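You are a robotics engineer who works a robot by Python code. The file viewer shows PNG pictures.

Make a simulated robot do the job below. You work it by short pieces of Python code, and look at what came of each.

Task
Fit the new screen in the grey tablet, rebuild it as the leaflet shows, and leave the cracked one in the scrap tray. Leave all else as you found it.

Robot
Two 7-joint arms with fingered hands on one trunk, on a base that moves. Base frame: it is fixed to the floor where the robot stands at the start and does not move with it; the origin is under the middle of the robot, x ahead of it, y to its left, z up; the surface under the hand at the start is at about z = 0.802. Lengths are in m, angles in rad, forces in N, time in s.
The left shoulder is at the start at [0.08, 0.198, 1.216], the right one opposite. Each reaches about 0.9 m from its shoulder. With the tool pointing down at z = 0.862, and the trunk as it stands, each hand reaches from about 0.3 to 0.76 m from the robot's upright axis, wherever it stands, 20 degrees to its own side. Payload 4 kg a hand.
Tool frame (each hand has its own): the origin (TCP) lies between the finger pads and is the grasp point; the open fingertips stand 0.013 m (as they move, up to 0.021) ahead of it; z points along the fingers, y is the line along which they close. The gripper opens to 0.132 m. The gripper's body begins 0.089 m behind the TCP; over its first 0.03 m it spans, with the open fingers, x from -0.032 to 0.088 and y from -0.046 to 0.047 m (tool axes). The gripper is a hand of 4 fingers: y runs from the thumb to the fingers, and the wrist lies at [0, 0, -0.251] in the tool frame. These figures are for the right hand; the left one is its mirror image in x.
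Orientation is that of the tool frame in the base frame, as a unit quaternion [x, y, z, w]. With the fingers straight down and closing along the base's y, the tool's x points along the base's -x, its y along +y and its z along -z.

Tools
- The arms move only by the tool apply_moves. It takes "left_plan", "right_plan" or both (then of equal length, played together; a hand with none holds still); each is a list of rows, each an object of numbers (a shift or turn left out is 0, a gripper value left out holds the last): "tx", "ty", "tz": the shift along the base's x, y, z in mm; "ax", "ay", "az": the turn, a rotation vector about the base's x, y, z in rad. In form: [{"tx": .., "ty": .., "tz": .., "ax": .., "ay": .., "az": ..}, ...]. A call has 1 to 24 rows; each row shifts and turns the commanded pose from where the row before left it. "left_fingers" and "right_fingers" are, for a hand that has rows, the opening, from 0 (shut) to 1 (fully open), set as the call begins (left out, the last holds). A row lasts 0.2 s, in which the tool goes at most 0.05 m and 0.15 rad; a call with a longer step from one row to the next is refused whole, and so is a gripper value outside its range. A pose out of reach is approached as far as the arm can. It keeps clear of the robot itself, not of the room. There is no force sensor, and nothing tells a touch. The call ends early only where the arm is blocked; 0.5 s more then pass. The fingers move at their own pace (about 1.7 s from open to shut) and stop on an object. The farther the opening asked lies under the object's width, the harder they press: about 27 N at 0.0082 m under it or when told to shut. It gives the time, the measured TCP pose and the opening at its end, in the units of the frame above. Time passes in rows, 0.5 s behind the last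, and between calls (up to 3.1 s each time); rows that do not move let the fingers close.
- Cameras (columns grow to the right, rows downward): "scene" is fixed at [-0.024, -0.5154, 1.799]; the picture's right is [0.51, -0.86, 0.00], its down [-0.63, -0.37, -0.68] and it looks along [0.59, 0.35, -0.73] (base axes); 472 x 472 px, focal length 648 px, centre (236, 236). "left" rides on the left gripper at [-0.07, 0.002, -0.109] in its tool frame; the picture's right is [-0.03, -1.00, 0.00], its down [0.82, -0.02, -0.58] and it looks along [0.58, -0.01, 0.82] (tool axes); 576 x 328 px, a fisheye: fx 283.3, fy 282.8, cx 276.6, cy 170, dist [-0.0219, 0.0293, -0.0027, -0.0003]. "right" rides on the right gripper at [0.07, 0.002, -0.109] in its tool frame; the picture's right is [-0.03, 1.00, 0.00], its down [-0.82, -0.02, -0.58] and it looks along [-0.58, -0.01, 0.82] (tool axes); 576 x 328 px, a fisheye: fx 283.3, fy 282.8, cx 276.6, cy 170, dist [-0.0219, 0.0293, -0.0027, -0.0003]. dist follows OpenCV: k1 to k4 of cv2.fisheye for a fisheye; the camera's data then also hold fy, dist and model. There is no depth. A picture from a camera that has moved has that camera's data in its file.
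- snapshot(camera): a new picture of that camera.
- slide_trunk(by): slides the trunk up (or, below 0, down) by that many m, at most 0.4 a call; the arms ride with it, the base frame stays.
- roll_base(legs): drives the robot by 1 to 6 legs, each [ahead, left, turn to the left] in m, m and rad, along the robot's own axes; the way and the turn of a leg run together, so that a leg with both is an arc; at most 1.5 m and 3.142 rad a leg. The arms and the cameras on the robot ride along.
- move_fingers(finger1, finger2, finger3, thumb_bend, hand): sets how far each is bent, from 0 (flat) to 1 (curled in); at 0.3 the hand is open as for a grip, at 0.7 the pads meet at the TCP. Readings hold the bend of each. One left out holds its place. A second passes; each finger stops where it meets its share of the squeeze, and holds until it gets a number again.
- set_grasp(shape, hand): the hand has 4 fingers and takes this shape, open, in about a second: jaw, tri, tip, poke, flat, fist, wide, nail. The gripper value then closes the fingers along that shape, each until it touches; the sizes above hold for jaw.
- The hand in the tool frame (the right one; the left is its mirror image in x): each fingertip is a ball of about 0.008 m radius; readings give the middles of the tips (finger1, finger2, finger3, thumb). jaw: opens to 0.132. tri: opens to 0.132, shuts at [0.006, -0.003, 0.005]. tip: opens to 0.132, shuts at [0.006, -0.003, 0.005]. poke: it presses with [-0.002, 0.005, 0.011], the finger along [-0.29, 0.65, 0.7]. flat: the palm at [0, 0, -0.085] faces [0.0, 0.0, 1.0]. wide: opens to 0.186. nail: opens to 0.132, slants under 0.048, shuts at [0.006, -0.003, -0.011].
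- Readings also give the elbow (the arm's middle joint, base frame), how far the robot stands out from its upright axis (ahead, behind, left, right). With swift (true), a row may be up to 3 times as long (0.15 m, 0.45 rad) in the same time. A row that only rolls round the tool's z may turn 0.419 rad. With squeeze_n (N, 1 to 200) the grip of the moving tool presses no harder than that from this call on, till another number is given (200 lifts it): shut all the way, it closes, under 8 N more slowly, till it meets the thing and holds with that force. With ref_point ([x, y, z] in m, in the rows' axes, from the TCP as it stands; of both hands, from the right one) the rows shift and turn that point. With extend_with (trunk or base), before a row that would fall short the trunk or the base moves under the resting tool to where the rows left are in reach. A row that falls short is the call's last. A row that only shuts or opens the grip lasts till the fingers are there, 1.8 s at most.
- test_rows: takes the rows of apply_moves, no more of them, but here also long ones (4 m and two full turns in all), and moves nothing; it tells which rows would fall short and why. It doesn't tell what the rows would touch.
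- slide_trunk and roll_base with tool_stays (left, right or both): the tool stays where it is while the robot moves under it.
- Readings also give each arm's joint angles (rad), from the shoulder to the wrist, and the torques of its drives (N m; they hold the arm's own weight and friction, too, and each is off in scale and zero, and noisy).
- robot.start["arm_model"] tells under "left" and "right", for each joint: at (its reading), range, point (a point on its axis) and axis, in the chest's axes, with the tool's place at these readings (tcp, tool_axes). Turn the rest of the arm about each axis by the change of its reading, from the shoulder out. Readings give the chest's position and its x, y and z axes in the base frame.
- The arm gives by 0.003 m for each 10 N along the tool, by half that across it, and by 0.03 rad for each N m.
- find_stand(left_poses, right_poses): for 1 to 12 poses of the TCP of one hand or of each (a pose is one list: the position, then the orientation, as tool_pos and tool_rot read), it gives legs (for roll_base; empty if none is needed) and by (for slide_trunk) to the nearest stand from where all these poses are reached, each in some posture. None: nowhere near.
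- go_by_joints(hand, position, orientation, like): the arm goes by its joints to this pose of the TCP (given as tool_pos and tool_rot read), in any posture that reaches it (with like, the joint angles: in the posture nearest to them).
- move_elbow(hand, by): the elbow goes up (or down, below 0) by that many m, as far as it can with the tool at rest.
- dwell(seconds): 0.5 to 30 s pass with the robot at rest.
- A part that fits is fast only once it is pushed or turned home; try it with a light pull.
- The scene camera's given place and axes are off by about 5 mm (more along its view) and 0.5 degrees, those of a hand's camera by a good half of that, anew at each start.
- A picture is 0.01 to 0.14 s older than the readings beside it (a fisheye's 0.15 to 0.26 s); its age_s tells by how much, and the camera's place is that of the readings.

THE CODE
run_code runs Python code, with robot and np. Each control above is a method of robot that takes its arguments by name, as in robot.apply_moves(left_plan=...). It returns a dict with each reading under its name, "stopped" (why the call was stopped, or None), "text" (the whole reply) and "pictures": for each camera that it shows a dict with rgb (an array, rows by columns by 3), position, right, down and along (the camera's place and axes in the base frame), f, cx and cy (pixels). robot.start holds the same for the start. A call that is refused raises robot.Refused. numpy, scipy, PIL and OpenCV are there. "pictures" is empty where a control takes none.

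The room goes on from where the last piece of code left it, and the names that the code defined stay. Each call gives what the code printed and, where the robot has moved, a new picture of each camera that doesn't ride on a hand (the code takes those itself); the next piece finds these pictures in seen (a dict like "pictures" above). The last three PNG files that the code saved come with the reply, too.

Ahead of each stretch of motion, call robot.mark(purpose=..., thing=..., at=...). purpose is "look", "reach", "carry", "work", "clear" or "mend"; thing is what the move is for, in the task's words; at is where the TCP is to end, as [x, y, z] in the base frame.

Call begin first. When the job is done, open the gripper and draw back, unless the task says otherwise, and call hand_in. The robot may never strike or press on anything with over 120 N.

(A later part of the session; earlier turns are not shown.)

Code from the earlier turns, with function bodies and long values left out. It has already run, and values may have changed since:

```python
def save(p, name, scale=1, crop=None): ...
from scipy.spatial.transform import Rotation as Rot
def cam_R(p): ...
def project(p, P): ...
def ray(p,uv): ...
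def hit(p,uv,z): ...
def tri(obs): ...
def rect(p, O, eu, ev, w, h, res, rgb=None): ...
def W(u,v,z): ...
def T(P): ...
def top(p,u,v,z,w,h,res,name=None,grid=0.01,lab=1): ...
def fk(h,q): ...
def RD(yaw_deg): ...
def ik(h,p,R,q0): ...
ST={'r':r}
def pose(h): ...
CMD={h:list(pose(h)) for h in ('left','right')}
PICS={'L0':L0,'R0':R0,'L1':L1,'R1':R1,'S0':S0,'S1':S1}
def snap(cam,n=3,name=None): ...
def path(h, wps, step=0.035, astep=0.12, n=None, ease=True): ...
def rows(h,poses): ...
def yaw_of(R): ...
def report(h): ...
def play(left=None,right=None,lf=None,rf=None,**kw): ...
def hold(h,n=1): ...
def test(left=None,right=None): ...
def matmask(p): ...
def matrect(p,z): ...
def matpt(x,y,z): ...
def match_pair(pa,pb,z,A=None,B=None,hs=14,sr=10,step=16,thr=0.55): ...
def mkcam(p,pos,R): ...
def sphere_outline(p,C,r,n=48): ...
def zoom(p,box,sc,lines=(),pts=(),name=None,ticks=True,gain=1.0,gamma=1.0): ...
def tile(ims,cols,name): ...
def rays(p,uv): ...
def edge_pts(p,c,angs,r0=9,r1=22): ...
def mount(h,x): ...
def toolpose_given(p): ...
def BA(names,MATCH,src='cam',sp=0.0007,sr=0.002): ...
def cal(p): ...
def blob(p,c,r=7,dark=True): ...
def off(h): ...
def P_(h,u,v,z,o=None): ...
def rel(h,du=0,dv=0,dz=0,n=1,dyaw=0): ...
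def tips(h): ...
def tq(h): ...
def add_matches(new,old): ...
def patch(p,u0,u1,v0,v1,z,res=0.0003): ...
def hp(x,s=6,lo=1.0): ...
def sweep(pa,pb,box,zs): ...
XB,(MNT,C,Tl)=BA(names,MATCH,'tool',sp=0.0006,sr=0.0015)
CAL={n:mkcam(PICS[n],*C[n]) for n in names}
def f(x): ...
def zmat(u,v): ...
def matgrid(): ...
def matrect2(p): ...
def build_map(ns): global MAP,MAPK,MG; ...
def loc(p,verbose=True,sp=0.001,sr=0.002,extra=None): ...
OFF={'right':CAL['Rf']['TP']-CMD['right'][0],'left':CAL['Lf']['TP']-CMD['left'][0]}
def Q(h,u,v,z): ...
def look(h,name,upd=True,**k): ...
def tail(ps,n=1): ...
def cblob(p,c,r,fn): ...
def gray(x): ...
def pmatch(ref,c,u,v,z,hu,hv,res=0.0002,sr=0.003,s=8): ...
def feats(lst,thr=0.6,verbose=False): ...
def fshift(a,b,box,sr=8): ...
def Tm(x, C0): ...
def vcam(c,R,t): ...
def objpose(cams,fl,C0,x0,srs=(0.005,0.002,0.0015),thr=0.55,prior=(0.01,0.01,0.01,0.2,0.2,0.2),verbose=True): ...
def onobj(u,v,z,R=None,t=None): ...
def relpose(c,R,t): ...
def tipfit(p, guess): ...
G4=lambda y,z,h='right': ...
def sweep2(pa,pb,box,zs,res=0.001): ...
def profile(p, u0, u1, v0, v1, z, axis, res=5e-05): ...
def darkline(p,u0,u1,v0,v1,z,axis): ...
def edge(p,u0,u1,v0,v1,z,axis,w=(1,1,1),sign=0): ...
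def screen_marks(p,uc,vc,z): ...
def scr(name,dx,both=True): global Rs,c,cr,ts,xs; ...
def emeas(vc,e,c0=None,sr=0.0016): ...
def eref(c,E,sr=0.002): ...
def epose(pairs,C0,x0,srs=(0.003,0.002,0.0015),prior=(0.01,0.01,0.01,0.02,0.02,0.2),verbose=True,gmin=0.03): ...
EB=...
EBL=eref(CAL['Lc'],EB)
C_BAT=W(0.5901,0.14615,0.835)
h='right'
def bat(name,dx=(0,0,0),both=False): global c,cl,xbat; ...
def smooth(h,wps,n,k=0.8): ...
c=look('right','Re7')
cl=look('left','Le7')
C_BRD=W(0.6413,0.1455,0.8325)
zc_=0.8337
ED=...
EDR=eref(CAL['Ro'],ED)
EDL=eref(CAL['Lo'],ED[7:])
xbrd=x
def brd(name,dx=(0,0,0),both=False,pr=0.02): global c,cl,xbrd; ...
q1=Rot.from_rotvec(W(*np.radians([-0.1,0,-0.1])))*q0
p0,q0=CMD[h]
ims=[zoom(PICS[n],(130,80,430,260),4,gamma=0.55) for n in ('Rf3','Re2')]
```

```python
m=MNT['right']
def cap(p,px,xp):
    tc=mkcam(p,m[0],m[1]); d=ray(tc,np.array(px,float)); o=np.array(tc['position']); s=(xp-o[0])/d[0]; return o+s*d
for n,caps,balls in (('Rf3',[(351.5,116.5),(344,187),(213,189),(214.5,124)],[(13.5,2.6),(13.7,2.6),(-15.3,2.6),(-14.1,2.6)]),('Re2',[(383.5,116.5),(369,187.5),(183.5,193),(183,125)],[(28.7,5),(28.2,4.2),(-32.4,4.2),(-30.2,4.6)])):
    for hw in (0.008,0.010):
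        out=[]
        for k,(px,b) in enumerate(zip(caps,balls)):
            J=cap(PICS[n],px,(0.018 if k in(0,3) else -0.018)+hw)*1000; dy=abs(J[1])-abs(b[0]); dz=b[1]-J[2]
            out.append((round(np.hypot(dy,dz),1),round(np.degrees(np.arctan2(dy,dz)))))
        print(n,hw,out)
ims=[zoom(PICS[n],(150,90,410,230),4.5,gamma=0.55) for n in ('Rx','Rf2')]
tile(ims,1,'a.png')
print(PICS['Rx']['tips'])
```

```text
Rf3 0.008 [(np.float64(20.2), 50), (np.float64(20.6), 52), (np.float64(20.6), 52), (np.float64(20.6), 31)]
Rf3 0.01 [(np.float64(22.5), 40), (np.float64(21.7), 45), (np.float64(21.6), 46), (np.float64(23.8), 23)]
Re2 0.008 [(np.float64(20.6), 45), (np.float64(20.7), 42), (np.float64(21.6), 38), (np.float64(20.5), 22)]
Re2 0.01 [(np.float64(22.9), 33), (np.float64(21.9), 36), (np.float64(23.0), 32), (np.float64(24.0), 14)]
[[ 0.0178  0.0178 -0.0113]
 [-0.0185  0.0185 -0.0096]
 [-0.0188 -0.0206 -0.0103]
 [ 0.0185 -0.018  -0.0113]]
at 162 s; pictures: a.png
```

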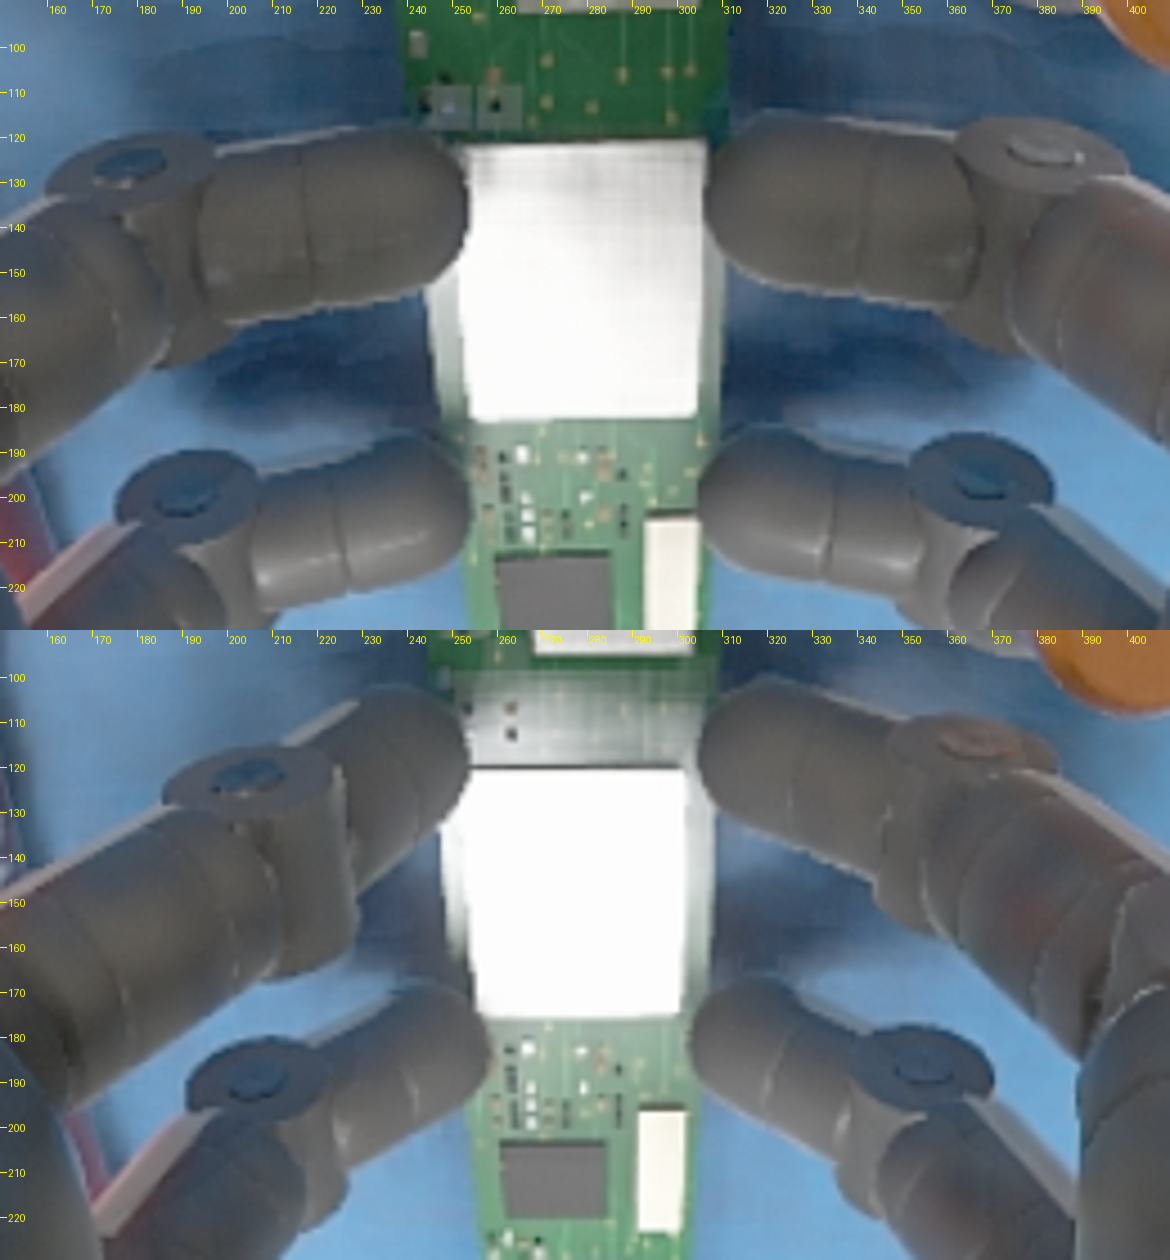

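```python
p0,q0=CMD[h]
play(right=[(p0+W(0,0,dz),q0) for dz in (0.001,0.002,0.003,0.003,0.003)]); tq(h); tips(h)
brd('Rf4',(0,0,0.0015))
print(fshift(PICS['Rf3'],PICS['Rf4'],(245,8,305,98)),fshift(PICS['Rf3'],PICS['Rf4'],(258,198,300,245)),fshift(PICS['Rf3'],PICS['Rf4'],(345,30,425,105)))
ims=[zoom(PICS[n],(215,0,345,260),4,gamma=0.6) for n in ('Rf3','Rf4')]
tile(ims,2,'a.png')
```

```text
right t 164.4 uvz [655.6 -80.1 823.5] cmd [657.2 -77.  824.8] yaw 90.9 rot err [0.005 0.001 0.005] w 0.0174 q [ 0.02 -0.33  1.02  1.13  2.3   2.3  -0.86] stop None
torques [0.12, 8.51, 12.42, 6.85, -0.03, -0.24, 0.12]
tips tool [[17.8, 13.0, 4.1], [-17.8, 12.2, 4.2], [-17.9, -14.8, 3.5], [17.7, -14.4, 4.0]]
tips uvz [[642.9, -98.1, 819.4], [643.2, -62.5, 819.4], [670.2, -62.0, 820.0], [670.3, -97.6, 819.4]]
loc right n 59 rms px 0.31 TCP [655.95 -79.81 825.95] yaw 90.83 tool z [0.0011 0.0044] corr [0.3 0.3 2.4] sd [0.17 0.1  0.17]
edges [19] med px 0.07 shift mm [  15.91 -228.61  -17.25] rot deg [-0.03  0.41  0.93] sd [0.05 0.19 0.41] [0.25 0.77 0.06]
TCP in object frame [640.02 148.82 843.19] rot deg (u,v,z) [ 0.28 -0.48 -0.09]
(0.0, -0.0, 1.0) (0.12, 0.14, 0.99) (-0.17, -1.73, 0.93)
at 164 s; pictures: scene, a.png
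```

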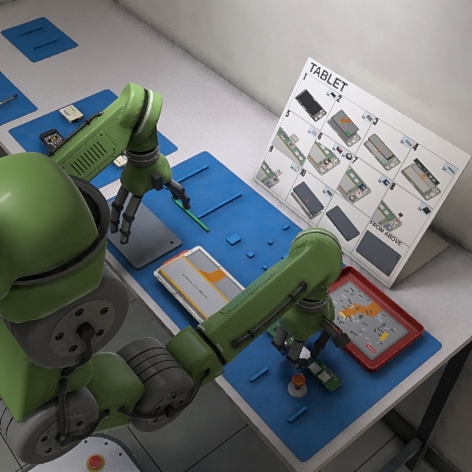

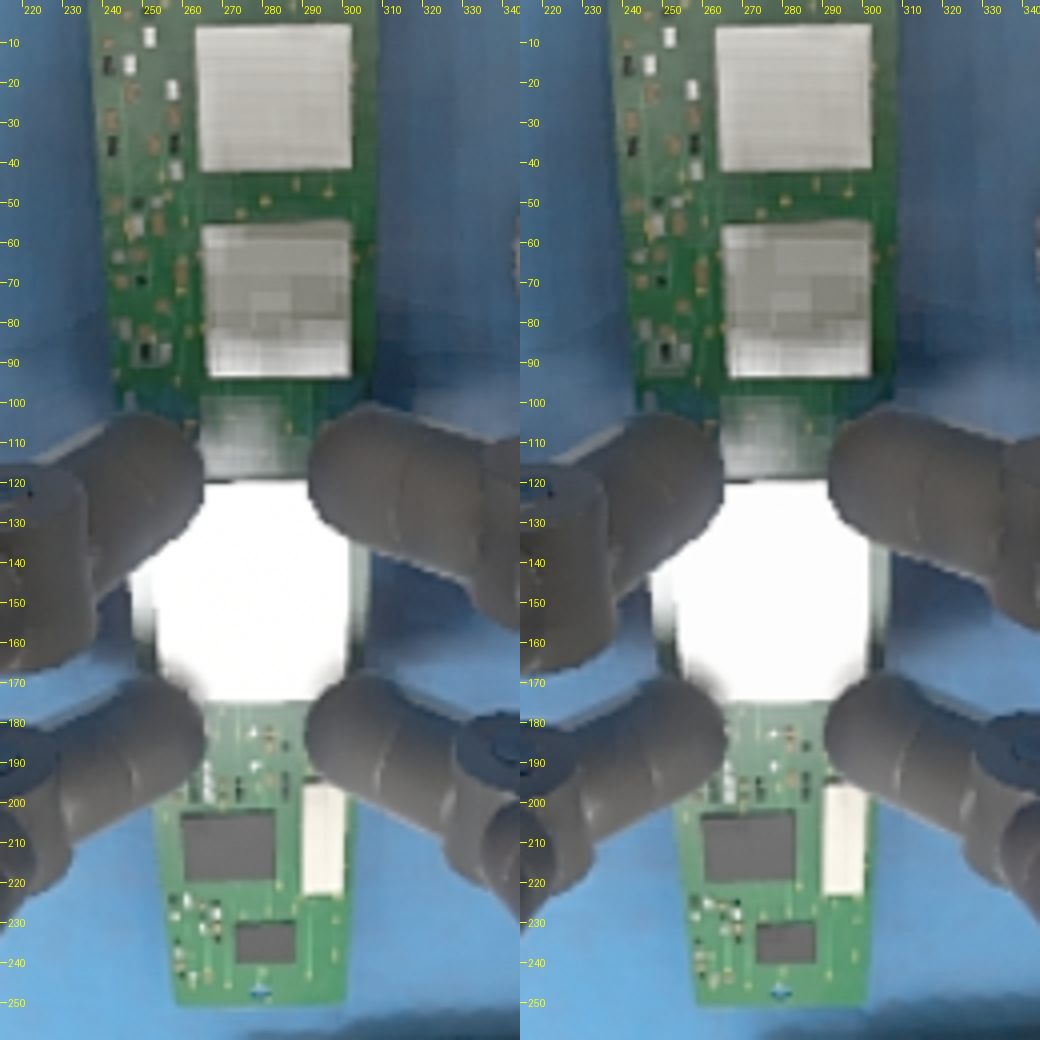

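```python
robot.mark(purpose='carry',thing='board',at=W(0.640,0.1488,0.8442).tolist())
OFF[h]=W(-0.0008,-0.0027,0.0010)
Rc=Rot.from_rotvec(W(*np.radians([-0.15,0,0])))*RD(90.1)
p0=CMD[h][0]; end=Q(h,0.640,0.1488,0.8525)
ps=smooth(h,[(p0+W(0,0.001,0.022),None),(p0+W(-0.001,0.012,0.034),None),(p0+W(-0.004,0.05,0.039),None),(end+W(0.002,-0.035,0.011),Rc),(end+W(0,-0.005,0.005),Rc),(end,Rc)],17)
print([(T(p)*1000).round(0).tolist() for p,q in ps])
play(right=tail(ps,2)); tq(h); tips(h)
xbrd=np.array([0,0,0.009,0,0,0.])
brd('Rf5',both=True)
print(fshift(PICS['Rf4'],PICS['Rf5'],(245,8,305,98)),fshift(PICS['Rf4'],PICS['Rf5'],(258,198,300,245)))
save(PICS['Rf5'],'a.png',2); save(PICS['Rf5l'],'b.png',2)
```

```text
[[657.0, -77.0, 828.0], [657.0, -77.0, 833.0], [657.0, -76.0, 841.0], [657.0, -72.0, 851.0], [656.0, -59.0, 860.0], [654.0, -39.0, 862.0], [652.0, -15.0, 864.0], [650.0, 12.0, 863.0], [648.0, 39.0, 863.0], [647.0, 65.0, 863.0], [645.0, 89.0, 863.0], [643.0, 110.0, 863.0], [642.0, 126.0, 861.0], [641.0, 138.0, 858.0], [641.0, 145.0, 857.0], [641.0, 149.0, 854.0], [641.0, 152.0, 852.0]]
right t 168.6 uvz [641.2 149.8 852.8] cmd [640.8 151.5 851.5] yaw 90.3 rot err [-0.    -0.001  0.004] w 0.0171 q [-0.54 -0.09  0.9   1.07  2.22  2.42 -0.38] stop None
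torques [-0.12, 10.29, 12.78, 6.91, -0.11, -0.24, 0.13]
tips tool [[17.8, 13.0, 4.1], [-17.8, 12.2, 4.2], [-17.6, -14.0, 3.8], [17.9, -13.3, 4.6]]
tips uvz [[628.3, 131.9, 848.7], [628.9, 167.5, 848.5], [655.1, 167.5, 849.0], [654.6, 132.0, 848.3]]
loc right n 194 rms px 0.26 TCP [640.2  149.5  853.25] yaw 90.34 tool z [-0.0015 -0.0007] corr [-1.  -0.3  0.5] sd [0.08 0.1  0.19]
loc left n 116 rms px 0.27 TCP [600.83 304.35 899.94] yaw 90.19 tool z [0.0002 0.0001] corr [-0.   0.1 -0.9] sd [0.17 0.17 0.25]
edges [12] med px 0.11 shift mm [ 0.05 -1.92  8.23] rot deg [ 0.03 -0.01 -0.07] sd [0.47 1.45 1.36] [0.17 0.17 0.38]
edges [19] med px 0.07 shift mm [-0.    0.89  9.72] rot deg [0.54 0.34 0.47] sd [0.05 0.16 0.39] [0.27 0.83 0.05]
TCP in object frame [640.17 148.72 843.5 ] rot deg (u,v,z) [-0.58 -0.26 -0.14]
(0.05, -0.33, 0.7) (0.22, 0.9, 0.98)
at 169 s; pictures: scene, a.png, b.png
```

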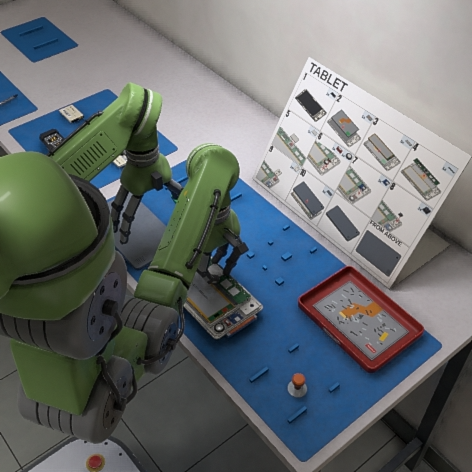

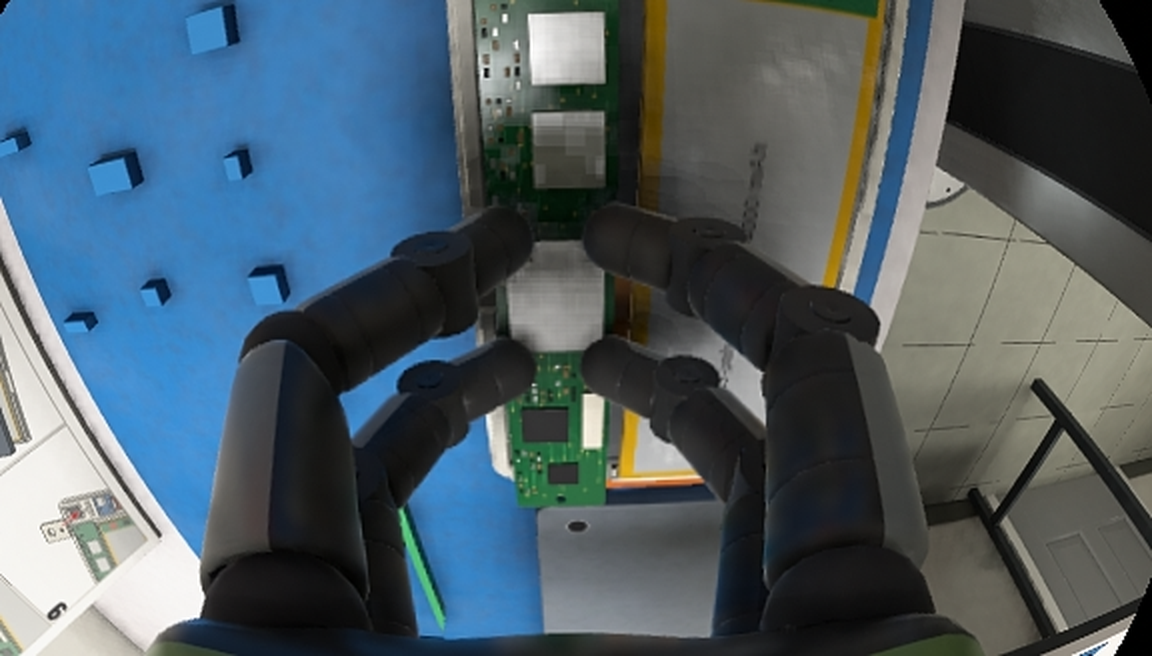

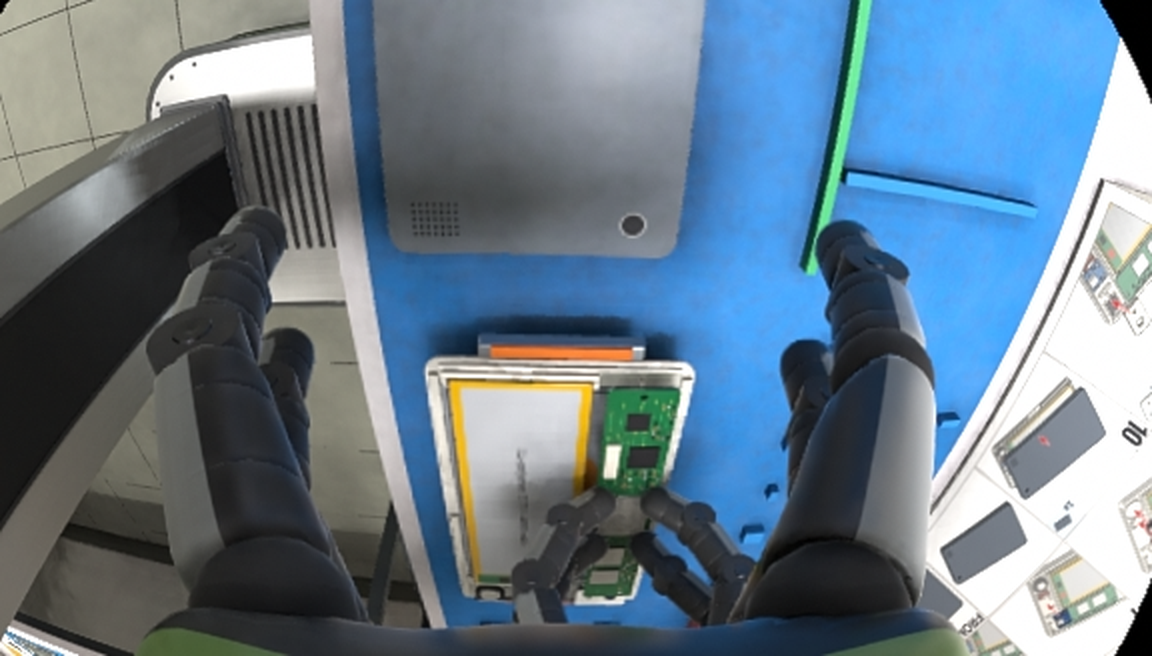

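```python
q1=Rot.from_rotvec(W(*np.radians([-0.55,0,-0.45])))*CMD[h][1]
play(right=tail(path(h,[(CMD[h][0]+W(0.0,-0.0009,-0.0048),q1)],n=2,ease=False),2)); tq(h); tips(h)
brd('Rf6',(0,-0.0009,-0.0048))
cl=look('left','Rf6l',upd=False)
x2=epose([(c,EDR),(cl,EDL)],C_BRD,xbrd)
print(fshift(PICS['Rf5'],PICS['Rf6'],(245,8,305,98)),fshift(PICS['Rf5'],PICS['Rf6'],(258,198,300,245)))
```

```text
right t 169.5 uvz [641.  148.6 848.2] cmd [640.8 150.6 846.7] yaw 89.6 rot err [ 0.     0.004 -0.   ] w 0.0171 q [-0.54 -0.08  0.89  1.06  2.22  2.41 -0.36] stop None
torques [0.76, 9.76, 12.05, 7.35, -0.04, -0.2, 0.05]
tips tool [[17.8, 13.0, 4.1], [-17.8, 12.2, 4.2], [-17.6, -14.0, 3.8], [17.9, -13.3, 4.6]]
tips uvz [[627.9, 130.8, 844.4], [628.9, 166.4, 843.8], [655.1, 166.0, 844.1], [654.2, 130.5, 843.8]]
loc right n 188 rms px 0.22 TCP [640.33 149.08 847.6 ] yaw 89.60 tool z [-0.0034 -0.0133] corr [-0.7  0.5 -0.6] sd [0.08 0.1  0.18]
edges [19] med px 0.05 shift mm [0.04 0.34 4.02] rot deg [-0.07  0.6  -0.25] sd [0.05 0.15 0.38] [0.26 0.79 0.05]
TCP in object frame [640.16 148.73 843.57] rot deg (u,v,z) [-0.69 -0.41 -0.15]
loc left n 116 rms px 0.28 TCP [600.95 304.41 899.82] yaw 90.16 tool z [ 0.0001 -0.0002] corr [-0.1 -2.3  0.3] sd [0.17 0.16 0.25]
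edges [19, 12] med px 0.09 shift mm [0.03 0.2  4.36] rot deg [-0.26  0.71 -0.23] sd [0.05 0.07 0.19] [0.18 0.67 0.05]
(0.01, -0.03, 1.0) (0.05, 0.01, 1.0)
at 170 s; pictures: scene
```

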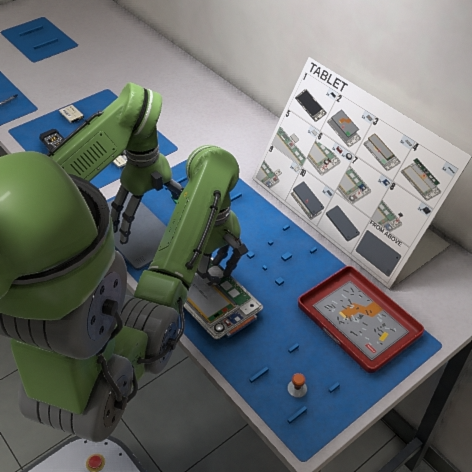

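```python
play(right=tail(rel(h,dv=-0.0001,dz=-0.0032,n=3),2)); tq(h); tips(h)
brd('Rf7',(0,0,-0.003))
cl=look('left','Rf7l',upd=False)
x2=epose([(c,EDR),(cl,EDL)],C_BRD,xbrd)
print(fshift(PICS['Rf6'],PICS['Rf7'],(245,8,305,98)),fshift(PICS['Rf6'],PICS['Rf7'],(258,198,300,245)))
tile([zoom(PICS['Rf7'],(250,225,320,265),12,gamma=0.8),zoom(PICS['Rf7l'],(290,175,360,215),12)],1,'a.png')
```

```text
right t 170.6 uvz [641.6 150.3 844.8] cmd [640.8 150.5 843.5] yaw 89.6 rot err [ 0.002  0.002 -0.   ] w 0.0171 q [-0.54 -0.07  0.88  1.07  2.23  2.4  -0.35] stop None
torques [0.33, 9.03, 12.17, 6.45, 0.25, -0.05, 0.09]
tips tool [[17.8, 13.0, 4.1], [-17.8, 12.2, 4.2], [-17.6, -14.0, 3.8], [17.9, -13.3, 4.6]]
tips uvz [[628.5, 132.5, 840.9], [629.5, 168.1, 840.4], [655.7, 167.7, 840.8], [654.8, 132.2, 840.4]]
loc right n 192 rms px 0.24 TCP [640.45 149.39 844.92] yaw 89.66 tool z [-0.0029 -0.0094] corr [-1.1 -0.9  0.1] sd [0.08 0.1  0.18]
edges [19] med px 0.06 shift mm [0.06 0.66 1.37] rot deg [ 0.21  0.63 -0.15] sd [0.05 0.15 0.38] [0.26 0.77 0.05]
TCP in object frame [640.26 148.76 843.52] rot deg (u,v,z) [-0.75 -0.46 -0.19]
loc left n 117 rms px 0.28 TCP [600.71 304.05 900.08] yaw 90.20 tool z [-0.0001 -0.0001] corr [-0.4 -2.3  0.6] sd [0.16 0.16 0.25]
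edges [19, 12] med px 0.09 shift mm [0.11 0.41 1.93] rot deg [-0.04  0.76 -0.17] sd [0.04 0.08 0.2 ] [0.18 0.7  0.05]
(0.12, -0.04, 1.0) (0.23, 0.02, 0.99)
at 171 s; pictures: scene, a.png
```

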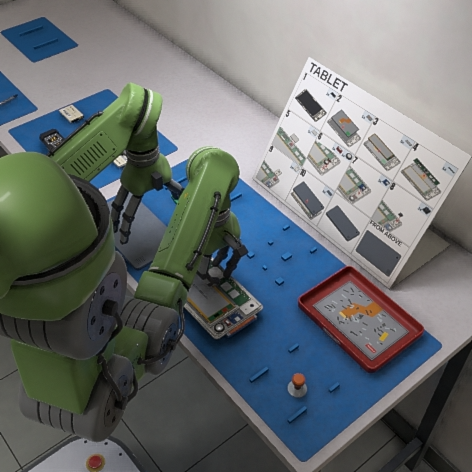

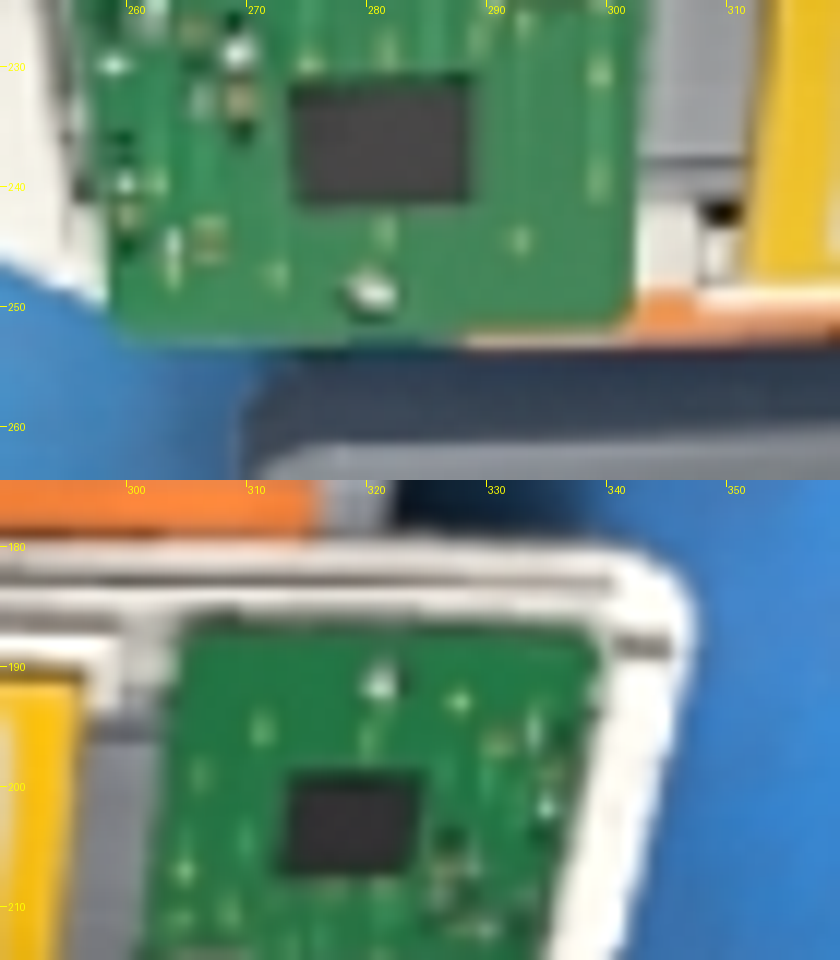

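```python
play(right=tail(rel(h,dv=-0.0005,dz=-0.0026,n=2),2)); tq(h); tips(h)
brd('Rf8',(0,-0.0003,-0.0015))
cl=look('left','Rf8l',upd=False)
x2=epose([(c,EDR),(cl,EDL)],C_BRD,xbrd)
print(fshift(PICS['Rf6'],PICS['Rf8'],(245,8,305,98)),fshift(PICS['Rf6'],PICS['Rf8'],(258,198,300,245)))
tile([zoom(PICS['Rf8'],(250,225,320,265),12,gamma=0.8),zoom(PICS['Rf8l'],(290,175,360,215),12)],1,'a.png')
```

```text
right t 171.5 uvz [641.6 150.2 844.6] cmd [640.8 150.  840.9] yaw 89.6 rot err [ 0.006  0.002 -0.   ] w 0.0171 q [-0.53 -0.07  0.87  1.07  2.23  2.39 -0.35] stop None
torques [0.9, 7.85, 9.46, 4.95, -0.33, -0.26, 0.09]
tips tool [[17.8, 13.0, 4.1], [-17.8, 12.2, 4.2], [-17.6, -14.0, 3.8], [17.9, -13.3, 4.6]]
tips uvz [[628.5, 132.4, 840.6], [629.5, 168.0, 840.3], [655.7, 167.7, 840.7], [654.8, 132.2, 840.1]]
loc right n 185 rms px 0.23 TCP [640.55 149.34 844.65] yaw 89.69 tool z [-0.0018 -0.0045] corr [-1.1 -0.8  0. ] sd [0.08 0.1  0.19]
edges [19] med px 0.05 shift mm [0.17 0.69 1.09] rot deg [ 0.58  0.67 -0.14] sd [0.05 0.15 0.37] [0.25 0.78 0.05]
TCP in object frame [640.24 148.76 843.51] rot deg (u,v,z) [-0.84 -0.57 -0.17]
loc left n 114 rms px 0.30 TCP [600.74 304.77 899.96] yaw 90.15 tool z [-0.0001 -0.0011] corr [-0.1 -2.   0.5] sd [0.17 0.15 0.25]
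edges [19, 12] med px 0.10 shift mm [0.19 0.46 1.6 ] rot deg [ 0.33  0.62 -0.11] sd [0.05 0.08 0.2 ] [0.19 0.68 0.05]
(0.17, -0.03, 0.99) (0.21, 0.15, 0.99)
at 172 s; pictures: scene, a.png
```

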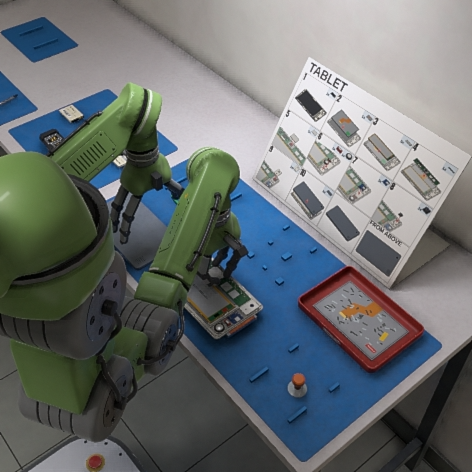

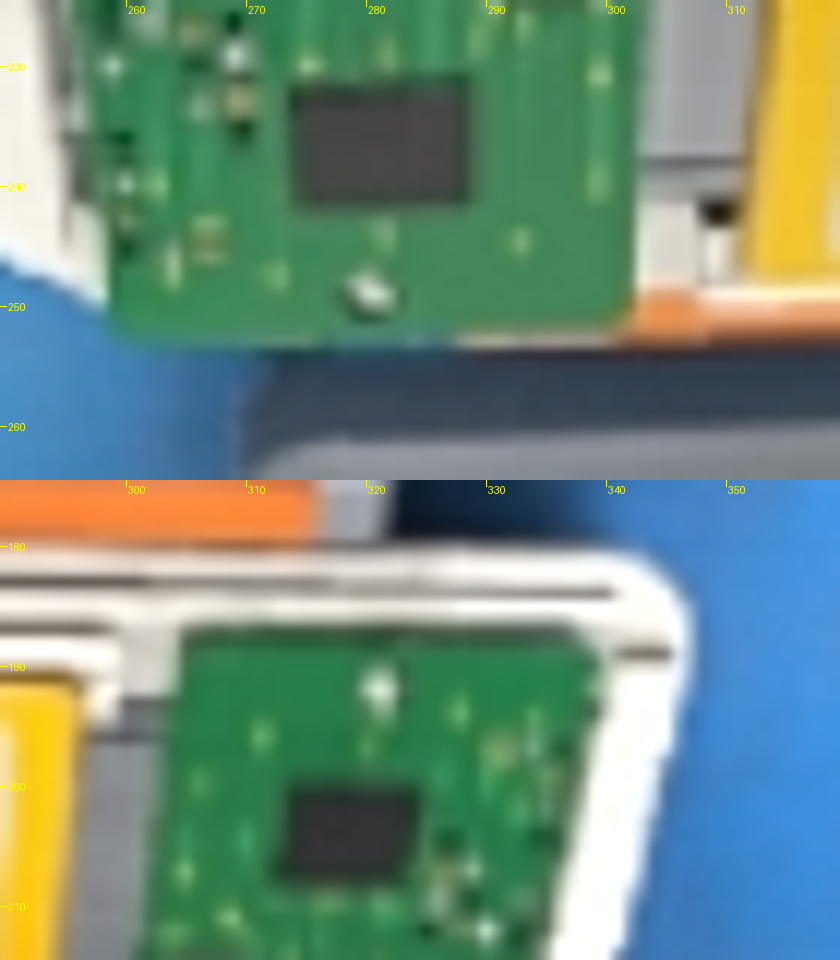

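```python
p0,q0=CMD[h]
play(right=tail([(p0+W(0,-0.0005,0.0016),q0)],1)); tq(h)
robot.mark(purpose='clear',thing='board',at=W(0.642,0.140,0.860).tolist())
p0,q0=CMD[h]
play(right=tail([(p0,q0),(p0+W(0,0,0.001),q0),(p0+W(0,0,0.008),q0),(p0+W(0.001,-0.008,0.017),RD(90.1))],2),rf=0.15); tq(h); tips(h)
xbrd=np.array([0,0,0.0005,0,0,0.])
brd('Rf9')
cl=look('left','Rf9l',upd=False)
x2=epose([(c,EDR),(cl,EDL)],C_BRD,xbrd)
tile([zoom(PICS['Rf9'],(250,215,320,255),12,gamma=0.8),zoom(PICS['Rf9l'],(290,175,360,215),12),zoom(PICS['Lo'],(290,175,360,215),12)],1,'a.png')
save(PICS['Rf9'],'b.png',2)
```

```text
right t 172.0 uvz [641.5 150.2 844.7] cmd [640.8 149.5 842.5] yaw 89.5 rot err [ 0.003  0.001 -0.003] w 0.0171 q [-0.54 -0.07  0.88  1.07  2.23  2.4  -0.35] stop None
torques [-0.14, 8.55, 11.51, 5.5, -0.03, 0.03, 0.04]
right t 173.4 uvz [642.1 140.6 861. ] cmd [641.8 141.5 859.5] yaw 90.2 rot err [-0.001 -0.002  0.001] w 0.0204 q [-0.51 -0.1   0.94  1.07  2.19  2.45 -0.42] stop None
torques [0.67, 10.79, 12.26, 6.5, -0.21, -0.1, 0.12]
tips tool [[18.5, 19.3, 5.6], [-18.5, 17.5, 5.6], [-18.4, -18.4, 4.5], [17.9, -18.0, 5.5]]
tips uvz [[622.9, 122.1, 855.4], [624.6, 159.1, 855.4], [660.5, 159.1, 856.5], [660.2, 122.8, 855.5]]
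loc right n 197 rms px 0.29 TCP [641.85 139.84 860.59] yaw 90.24 tool z [ 0.0005 -0.001 ] corr [-0.3 -0.8 -0.4] sd [0.09 0.11 0.19]
edges [19] med px 0.07 shift mm [-0.27 -0.02  0.39] rot deg [-0.26 -0.29  0.1 ] sd [0.06 0.28 0.6 ] [0.34 0.82 0.06]
TCP in object frame [642.25 139.74 860.17] rot deg (u,v,z) [0.2  0.26 0.14]
loc left n 123 rms px 0.29 TCP [600.67 304.32 900.02] yaw 90.14 tool z [ 0.0002 -0.0005] corr [-0.2 -2.1  0.3] sd [0.17 0.15 0.25]
edges [19, 12] med px 0.07 shift mm [-0.27 -0.08  0.5 ] rot deg [-0.33 -0.27  0.11] sd [0.05 0.08 0.2 ] [0.19 0.71 0.06]
at 173 s; pictures: scene, a.png, b.png
```

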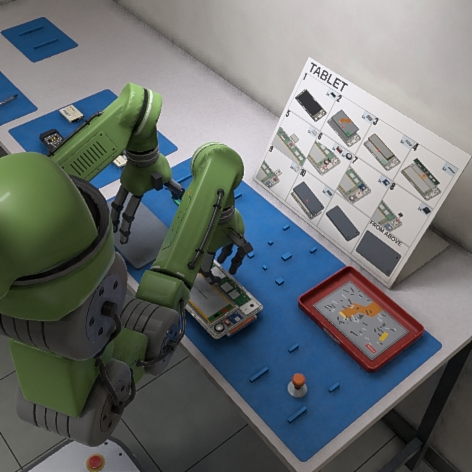

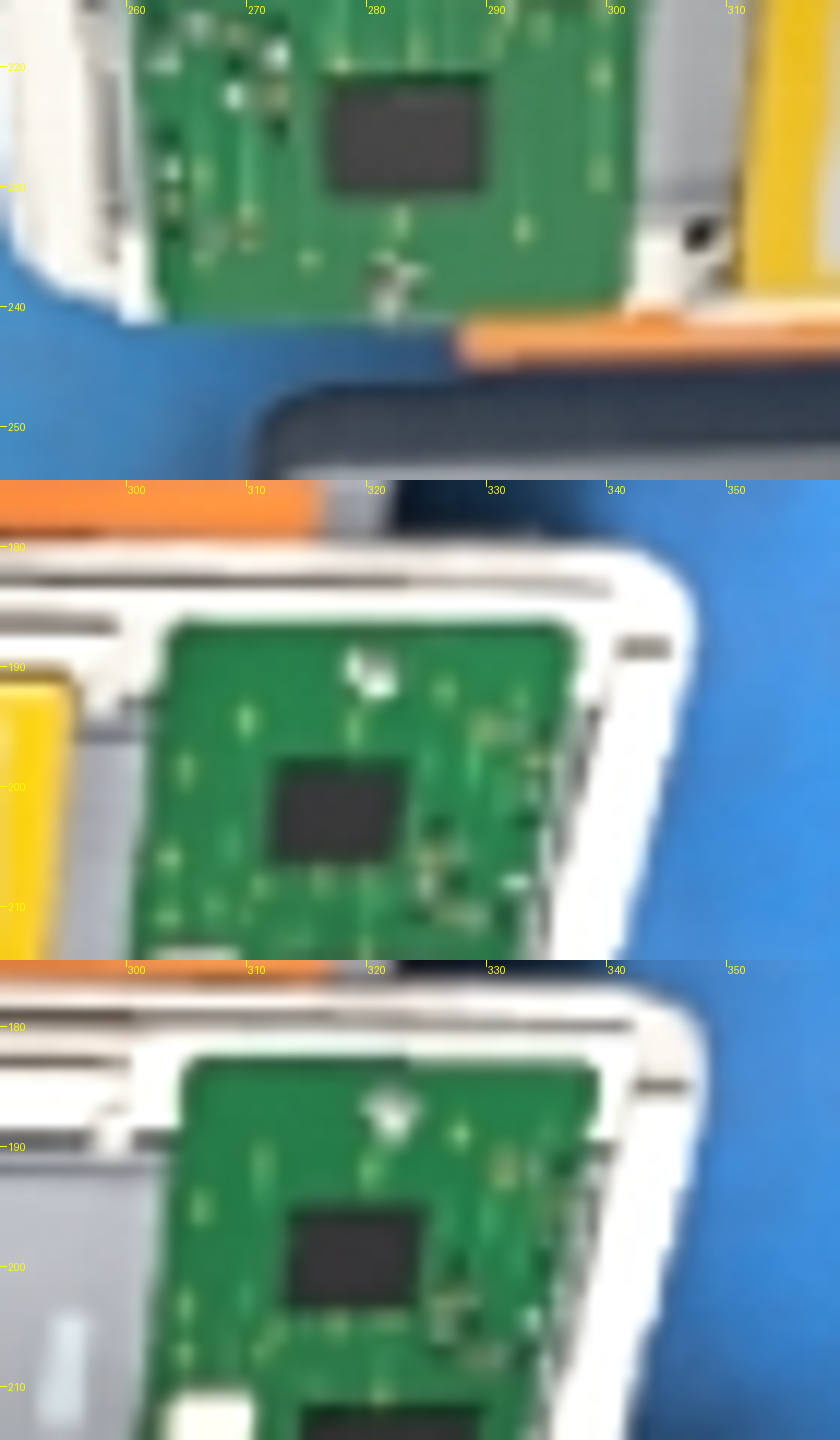

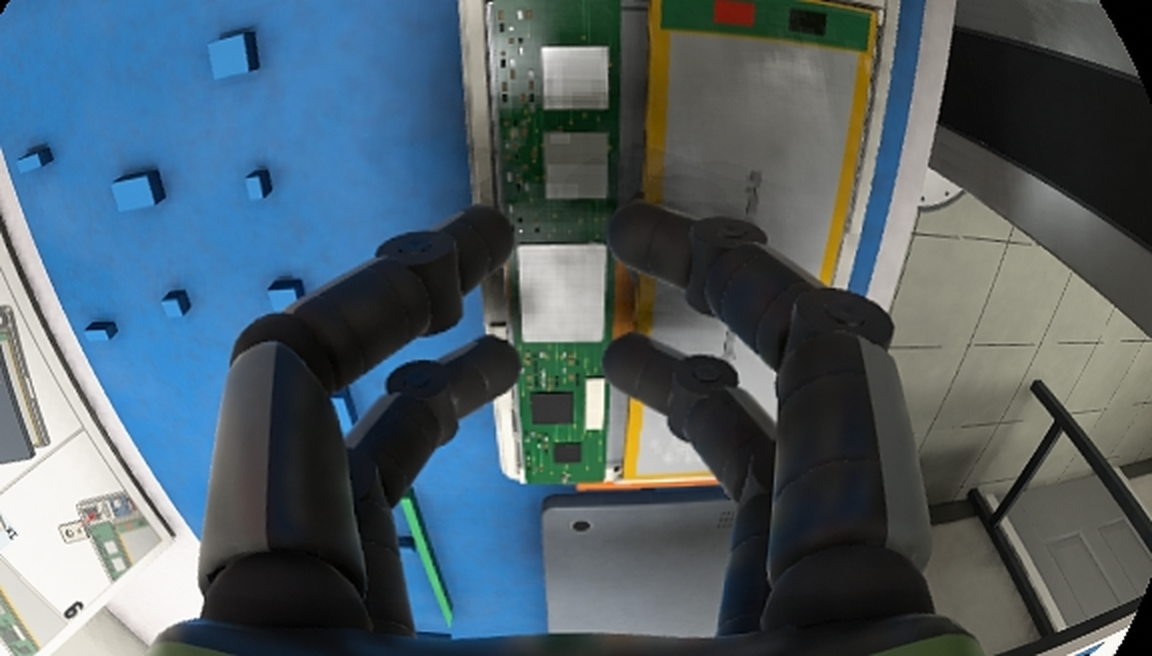

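```python
robot.mark(purpose='work',thing='board',at=W(0.6413,0.132,0.8486).tolist())
p0,q0=CMD[h]; b=W(0.6415,0.1335,0)
ps=[(p0+W(0,-0.004,-0.002),q0),(b+W(0,0,0.853),q0),(b+W(0,0,0.848),q0),(b+W(0,0,0.8445),q0),(b+W(0,0,0.841),q0),(b+W(0,0,0.8378),q0)]
play(right=tail(ps,2),rf=0.03); tq(h); tips(h)
brd('Rg1')
cl=look('left','Rg1l',upd=False)
x2=epose([(c,EDR),(cl,EDL)],C_BRD,xbrd)
save(PICS['Rg1'],'a.png',2)
```

```text
right t 175.5 uvz [644.1 134.1 846.9] cmd [641.5 133.5 837.8] yaw 90.2 rot err [ 0.008 -0.006  0.002] w 0.0036 q [-0.49 -0.11  0.89  1.1   2.24  2.39 -0.39] stop None
torques [-0.8, 2.87, 4.92, 1.12, 0.65, 0.54, 0.09]
tips tool [[18.3, 5.6, 3.0], [-17.7, 7.0, 4.3], [-18.0, -5.7, 3.7], [18.0, -9.8, 4.7]]
tips uvz [[638.6, 115.8, 843.7], [637.1, 151.8, 842.7], [649.8, 152.2, 843.4], [654.0, 116.2, 842.1]]
loc right n 195 rms px 0.27 TCP [643.25 132.59 846.81] yaw 90.25 tool z [0.0063 0.0053] corr [-0.9 -1.5 -0.1] sd [0.08 0.1  0.19]
edges [17] med px 0.08 shift mm [-0.17 -0.51  1.09] rot deg [-0.61 -0.5   0.21] sd [0.05 0.31 0.57] [0.31 0.83 0.05]
TCP in object frame [643.49 132.95 845.57] rot deg (u,v,z) [0.91 0.14 0.04]
loc left n 124 rms px 0.27 TCP [600.29 304.31 900.04] yaw 90.14 tool z [ 0.0006 -0.0007] corr [-1.  -0.2 -1.1] sd [0.17 0.15 0.24]
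edges [17, 12] med px 0.08 shift mm [-0.17  0.15  0.43] rot deg [-0.5  -0.43  0.18] sd [0.04 0.09 0.21] [0.19 0.72 0.05]
at 175 s; pictures: scene, a.png
```

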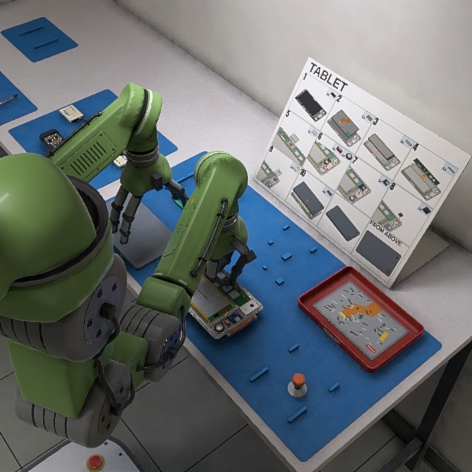

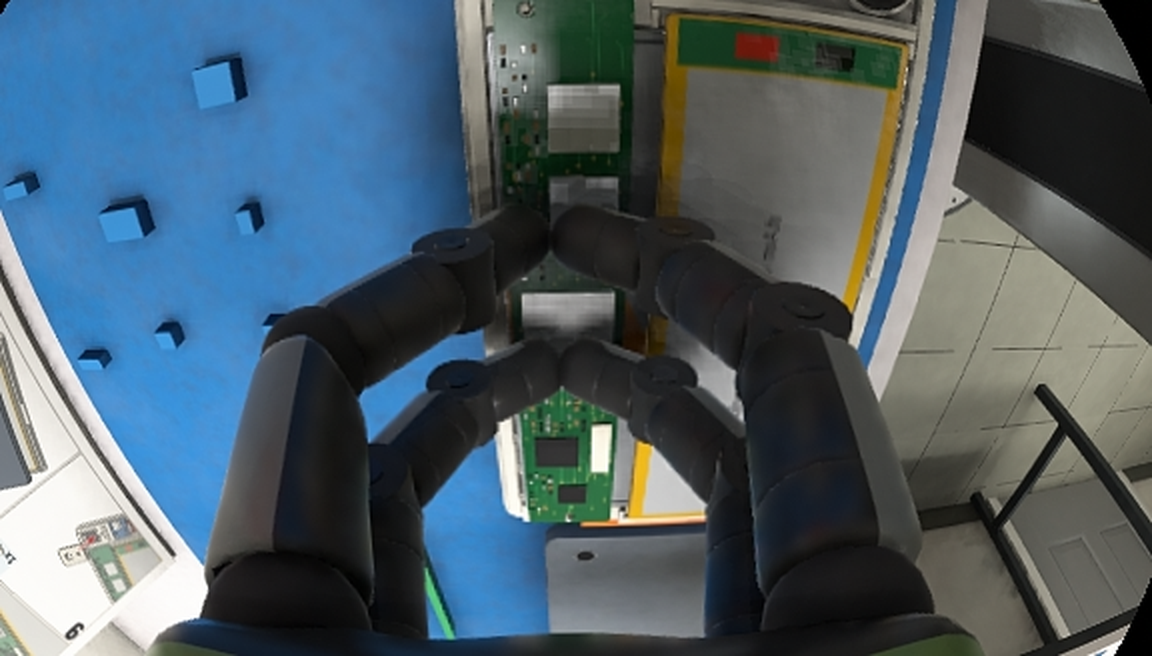

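```python
robot.mark(purpose='clear',thing='board',at=W(0.622,0.050,0.886).tolist())
p0,q0=CMD[h]; print((T(CAL['Rc']['TP'])*1000).round(1),(T(PICS['Rc']['cp'])*1000).round(1))
end=CAL['Rc']['TP']-W(0,-0.0015,0.0005)
ps=smooth(h,[(p0+W(0,0,0.022),None),(p0+W(-0.004,-0.015,0.040),None),(end,None)],7)
play(right=tail(ps,2),rf=None); tq(h)
c=look('right','Rg2'); cl=look('left','Rg2l')
EDC=eref(CAL['Rc'],ED+[('v',0.0813,0.632,0.643,zc_,'L',1),('u',0.6292,0.140,0.160,0.834,'L',1),('u',0.6534,0.140,0.160,0.834,'L',-1),('v',0.1345,0.634,0.648,0.834,'L',1)])
epose([(c,EDC)],C_BRD,np.zeros(6)); epose([(c,EDC),(cl,EDL)],C_BRD,np.zeros(6))
epose([(c,eref(CAL['Rc'],EB)),(cl,EBL)],C_BAT,np.zeros(6))
ims=[top(x,0.607,0.135,0.833,0.22,0.13,0.00022) for x in (c,CAL['Rc'])]; tile(ims,1,'a.png')
ims=[top(x,0.641,0.065,0.8325,0.04,0.04,0.00008,grid=0.005) for x in (c,CAL['Rc'],CAL['Rg1'])]; tile(ims,3,'b.png')
```

```text
Traceback (most recent call last):
  File "code138", line 2, in <module>
    p0,q0=CMD[h]; print((T(CAL['Rc']['TP'])*1000).round(1),(T(PICS['Rc']['cp'])*1000).round(1))
                           ~~~~~~~~~^^^^^^
KeyError: 'TP'
at 175 s; pictures: none, as the robot has not moved
```

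```python
p0,q0=CMD[h]
end=W(0.6214,0.0505,0.8867)-W(0,-0.0015,0.0005)
ps=smooth(h,[(p0+W(0,0,0.022),None),(p0+W(-0.004,-0.015,0.040),None),(end,None)],7)
play(right=tail(ps,2)); tq(h)
c=look('right','Rg2'); cl=look('left','Rg2l')
EDC=eref(CAL['Rc'],ED+[('v',0.0813,0.632,0.643,zc_,'L',1),('u',0.6292,0.140,0.160,0.834,'L',1),('u',0.6534,0.140,0.160,0.834,'L',-1),('v',0.1345,0.634,0.648,0.834,'L',1)])
epose([(c,EDC)],C_BRD,np.zeros(6)); epose([(c,EDC),(cl,EDL)],C_BRD,np.zeros(6))
epose([(c,eref(CAL['Rc'],EB)),(cl,EBL)],C_BAT,np.zeros(6))
ims=[top(x,0.607,0.135,0.833,0.22,0.13,0.00022) for x in (c,CAL['Rc'])]; tile(ims,1,'a.png')
ims=[top(x,0.641,0.065,0.8325,0.035,0.04,0.00008,grid=0.005) for x in (c,CAL['Rc'],CAL['Rg1'])]; tile(ims,3,'b.png')
```

```text
right t 177.4 uvz [621.8  49.6 888.9] cmd [621.4  52.  886.2] yaw 90.2 rot err [0.001 0.002 0.001] w 0.0026 q [-0.33 -0.41  1.21  1.17  2.08  2.6  -0.72] stop None
torques [0.44, 7.09, 12.06, 6.22, -0.04, -0.21, -0.01]
loc right n 172 rms px 0.28 TCP [620.58  50.89 888.99] yaw 90.24 tool z [-0.0036  0.0023] corr [-1.2  1.3  0.1] sd [0.11 0.12 0.28]
loc left n 160 rms px 0.29 TCP [600.77 303.97 900.2 ] yaw 90.20 tool z [-0.0003  0.0009] corr [-0.2 -0.4 -0.6] sd [0.15 0.12 0.24]
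edges [19] med px 0.14 shift mm [-0.34 -0.2   0.25] rot deg [-0.07  0.47  0.29] sd [0.14 1.03 1.11] [0.4  0.94 0.1 ]
edges [19, 12] med px 0.12 shift mm [-0.25 -0.01  0.01] rot deg [0.09 0.67 0.21] sd [0.07 0.12 0.16] [0.19 0.75 0.08]
edges [16, 18] med px 0.14 shift mm [-0.43  0.01  0.16] rot deg [-0.11 -0.02  0.11] sd [0.07 0.11 0.1 ] [0.08 0.39 0.07]
at 177 s; pictures: scene, a.png, b.png
```

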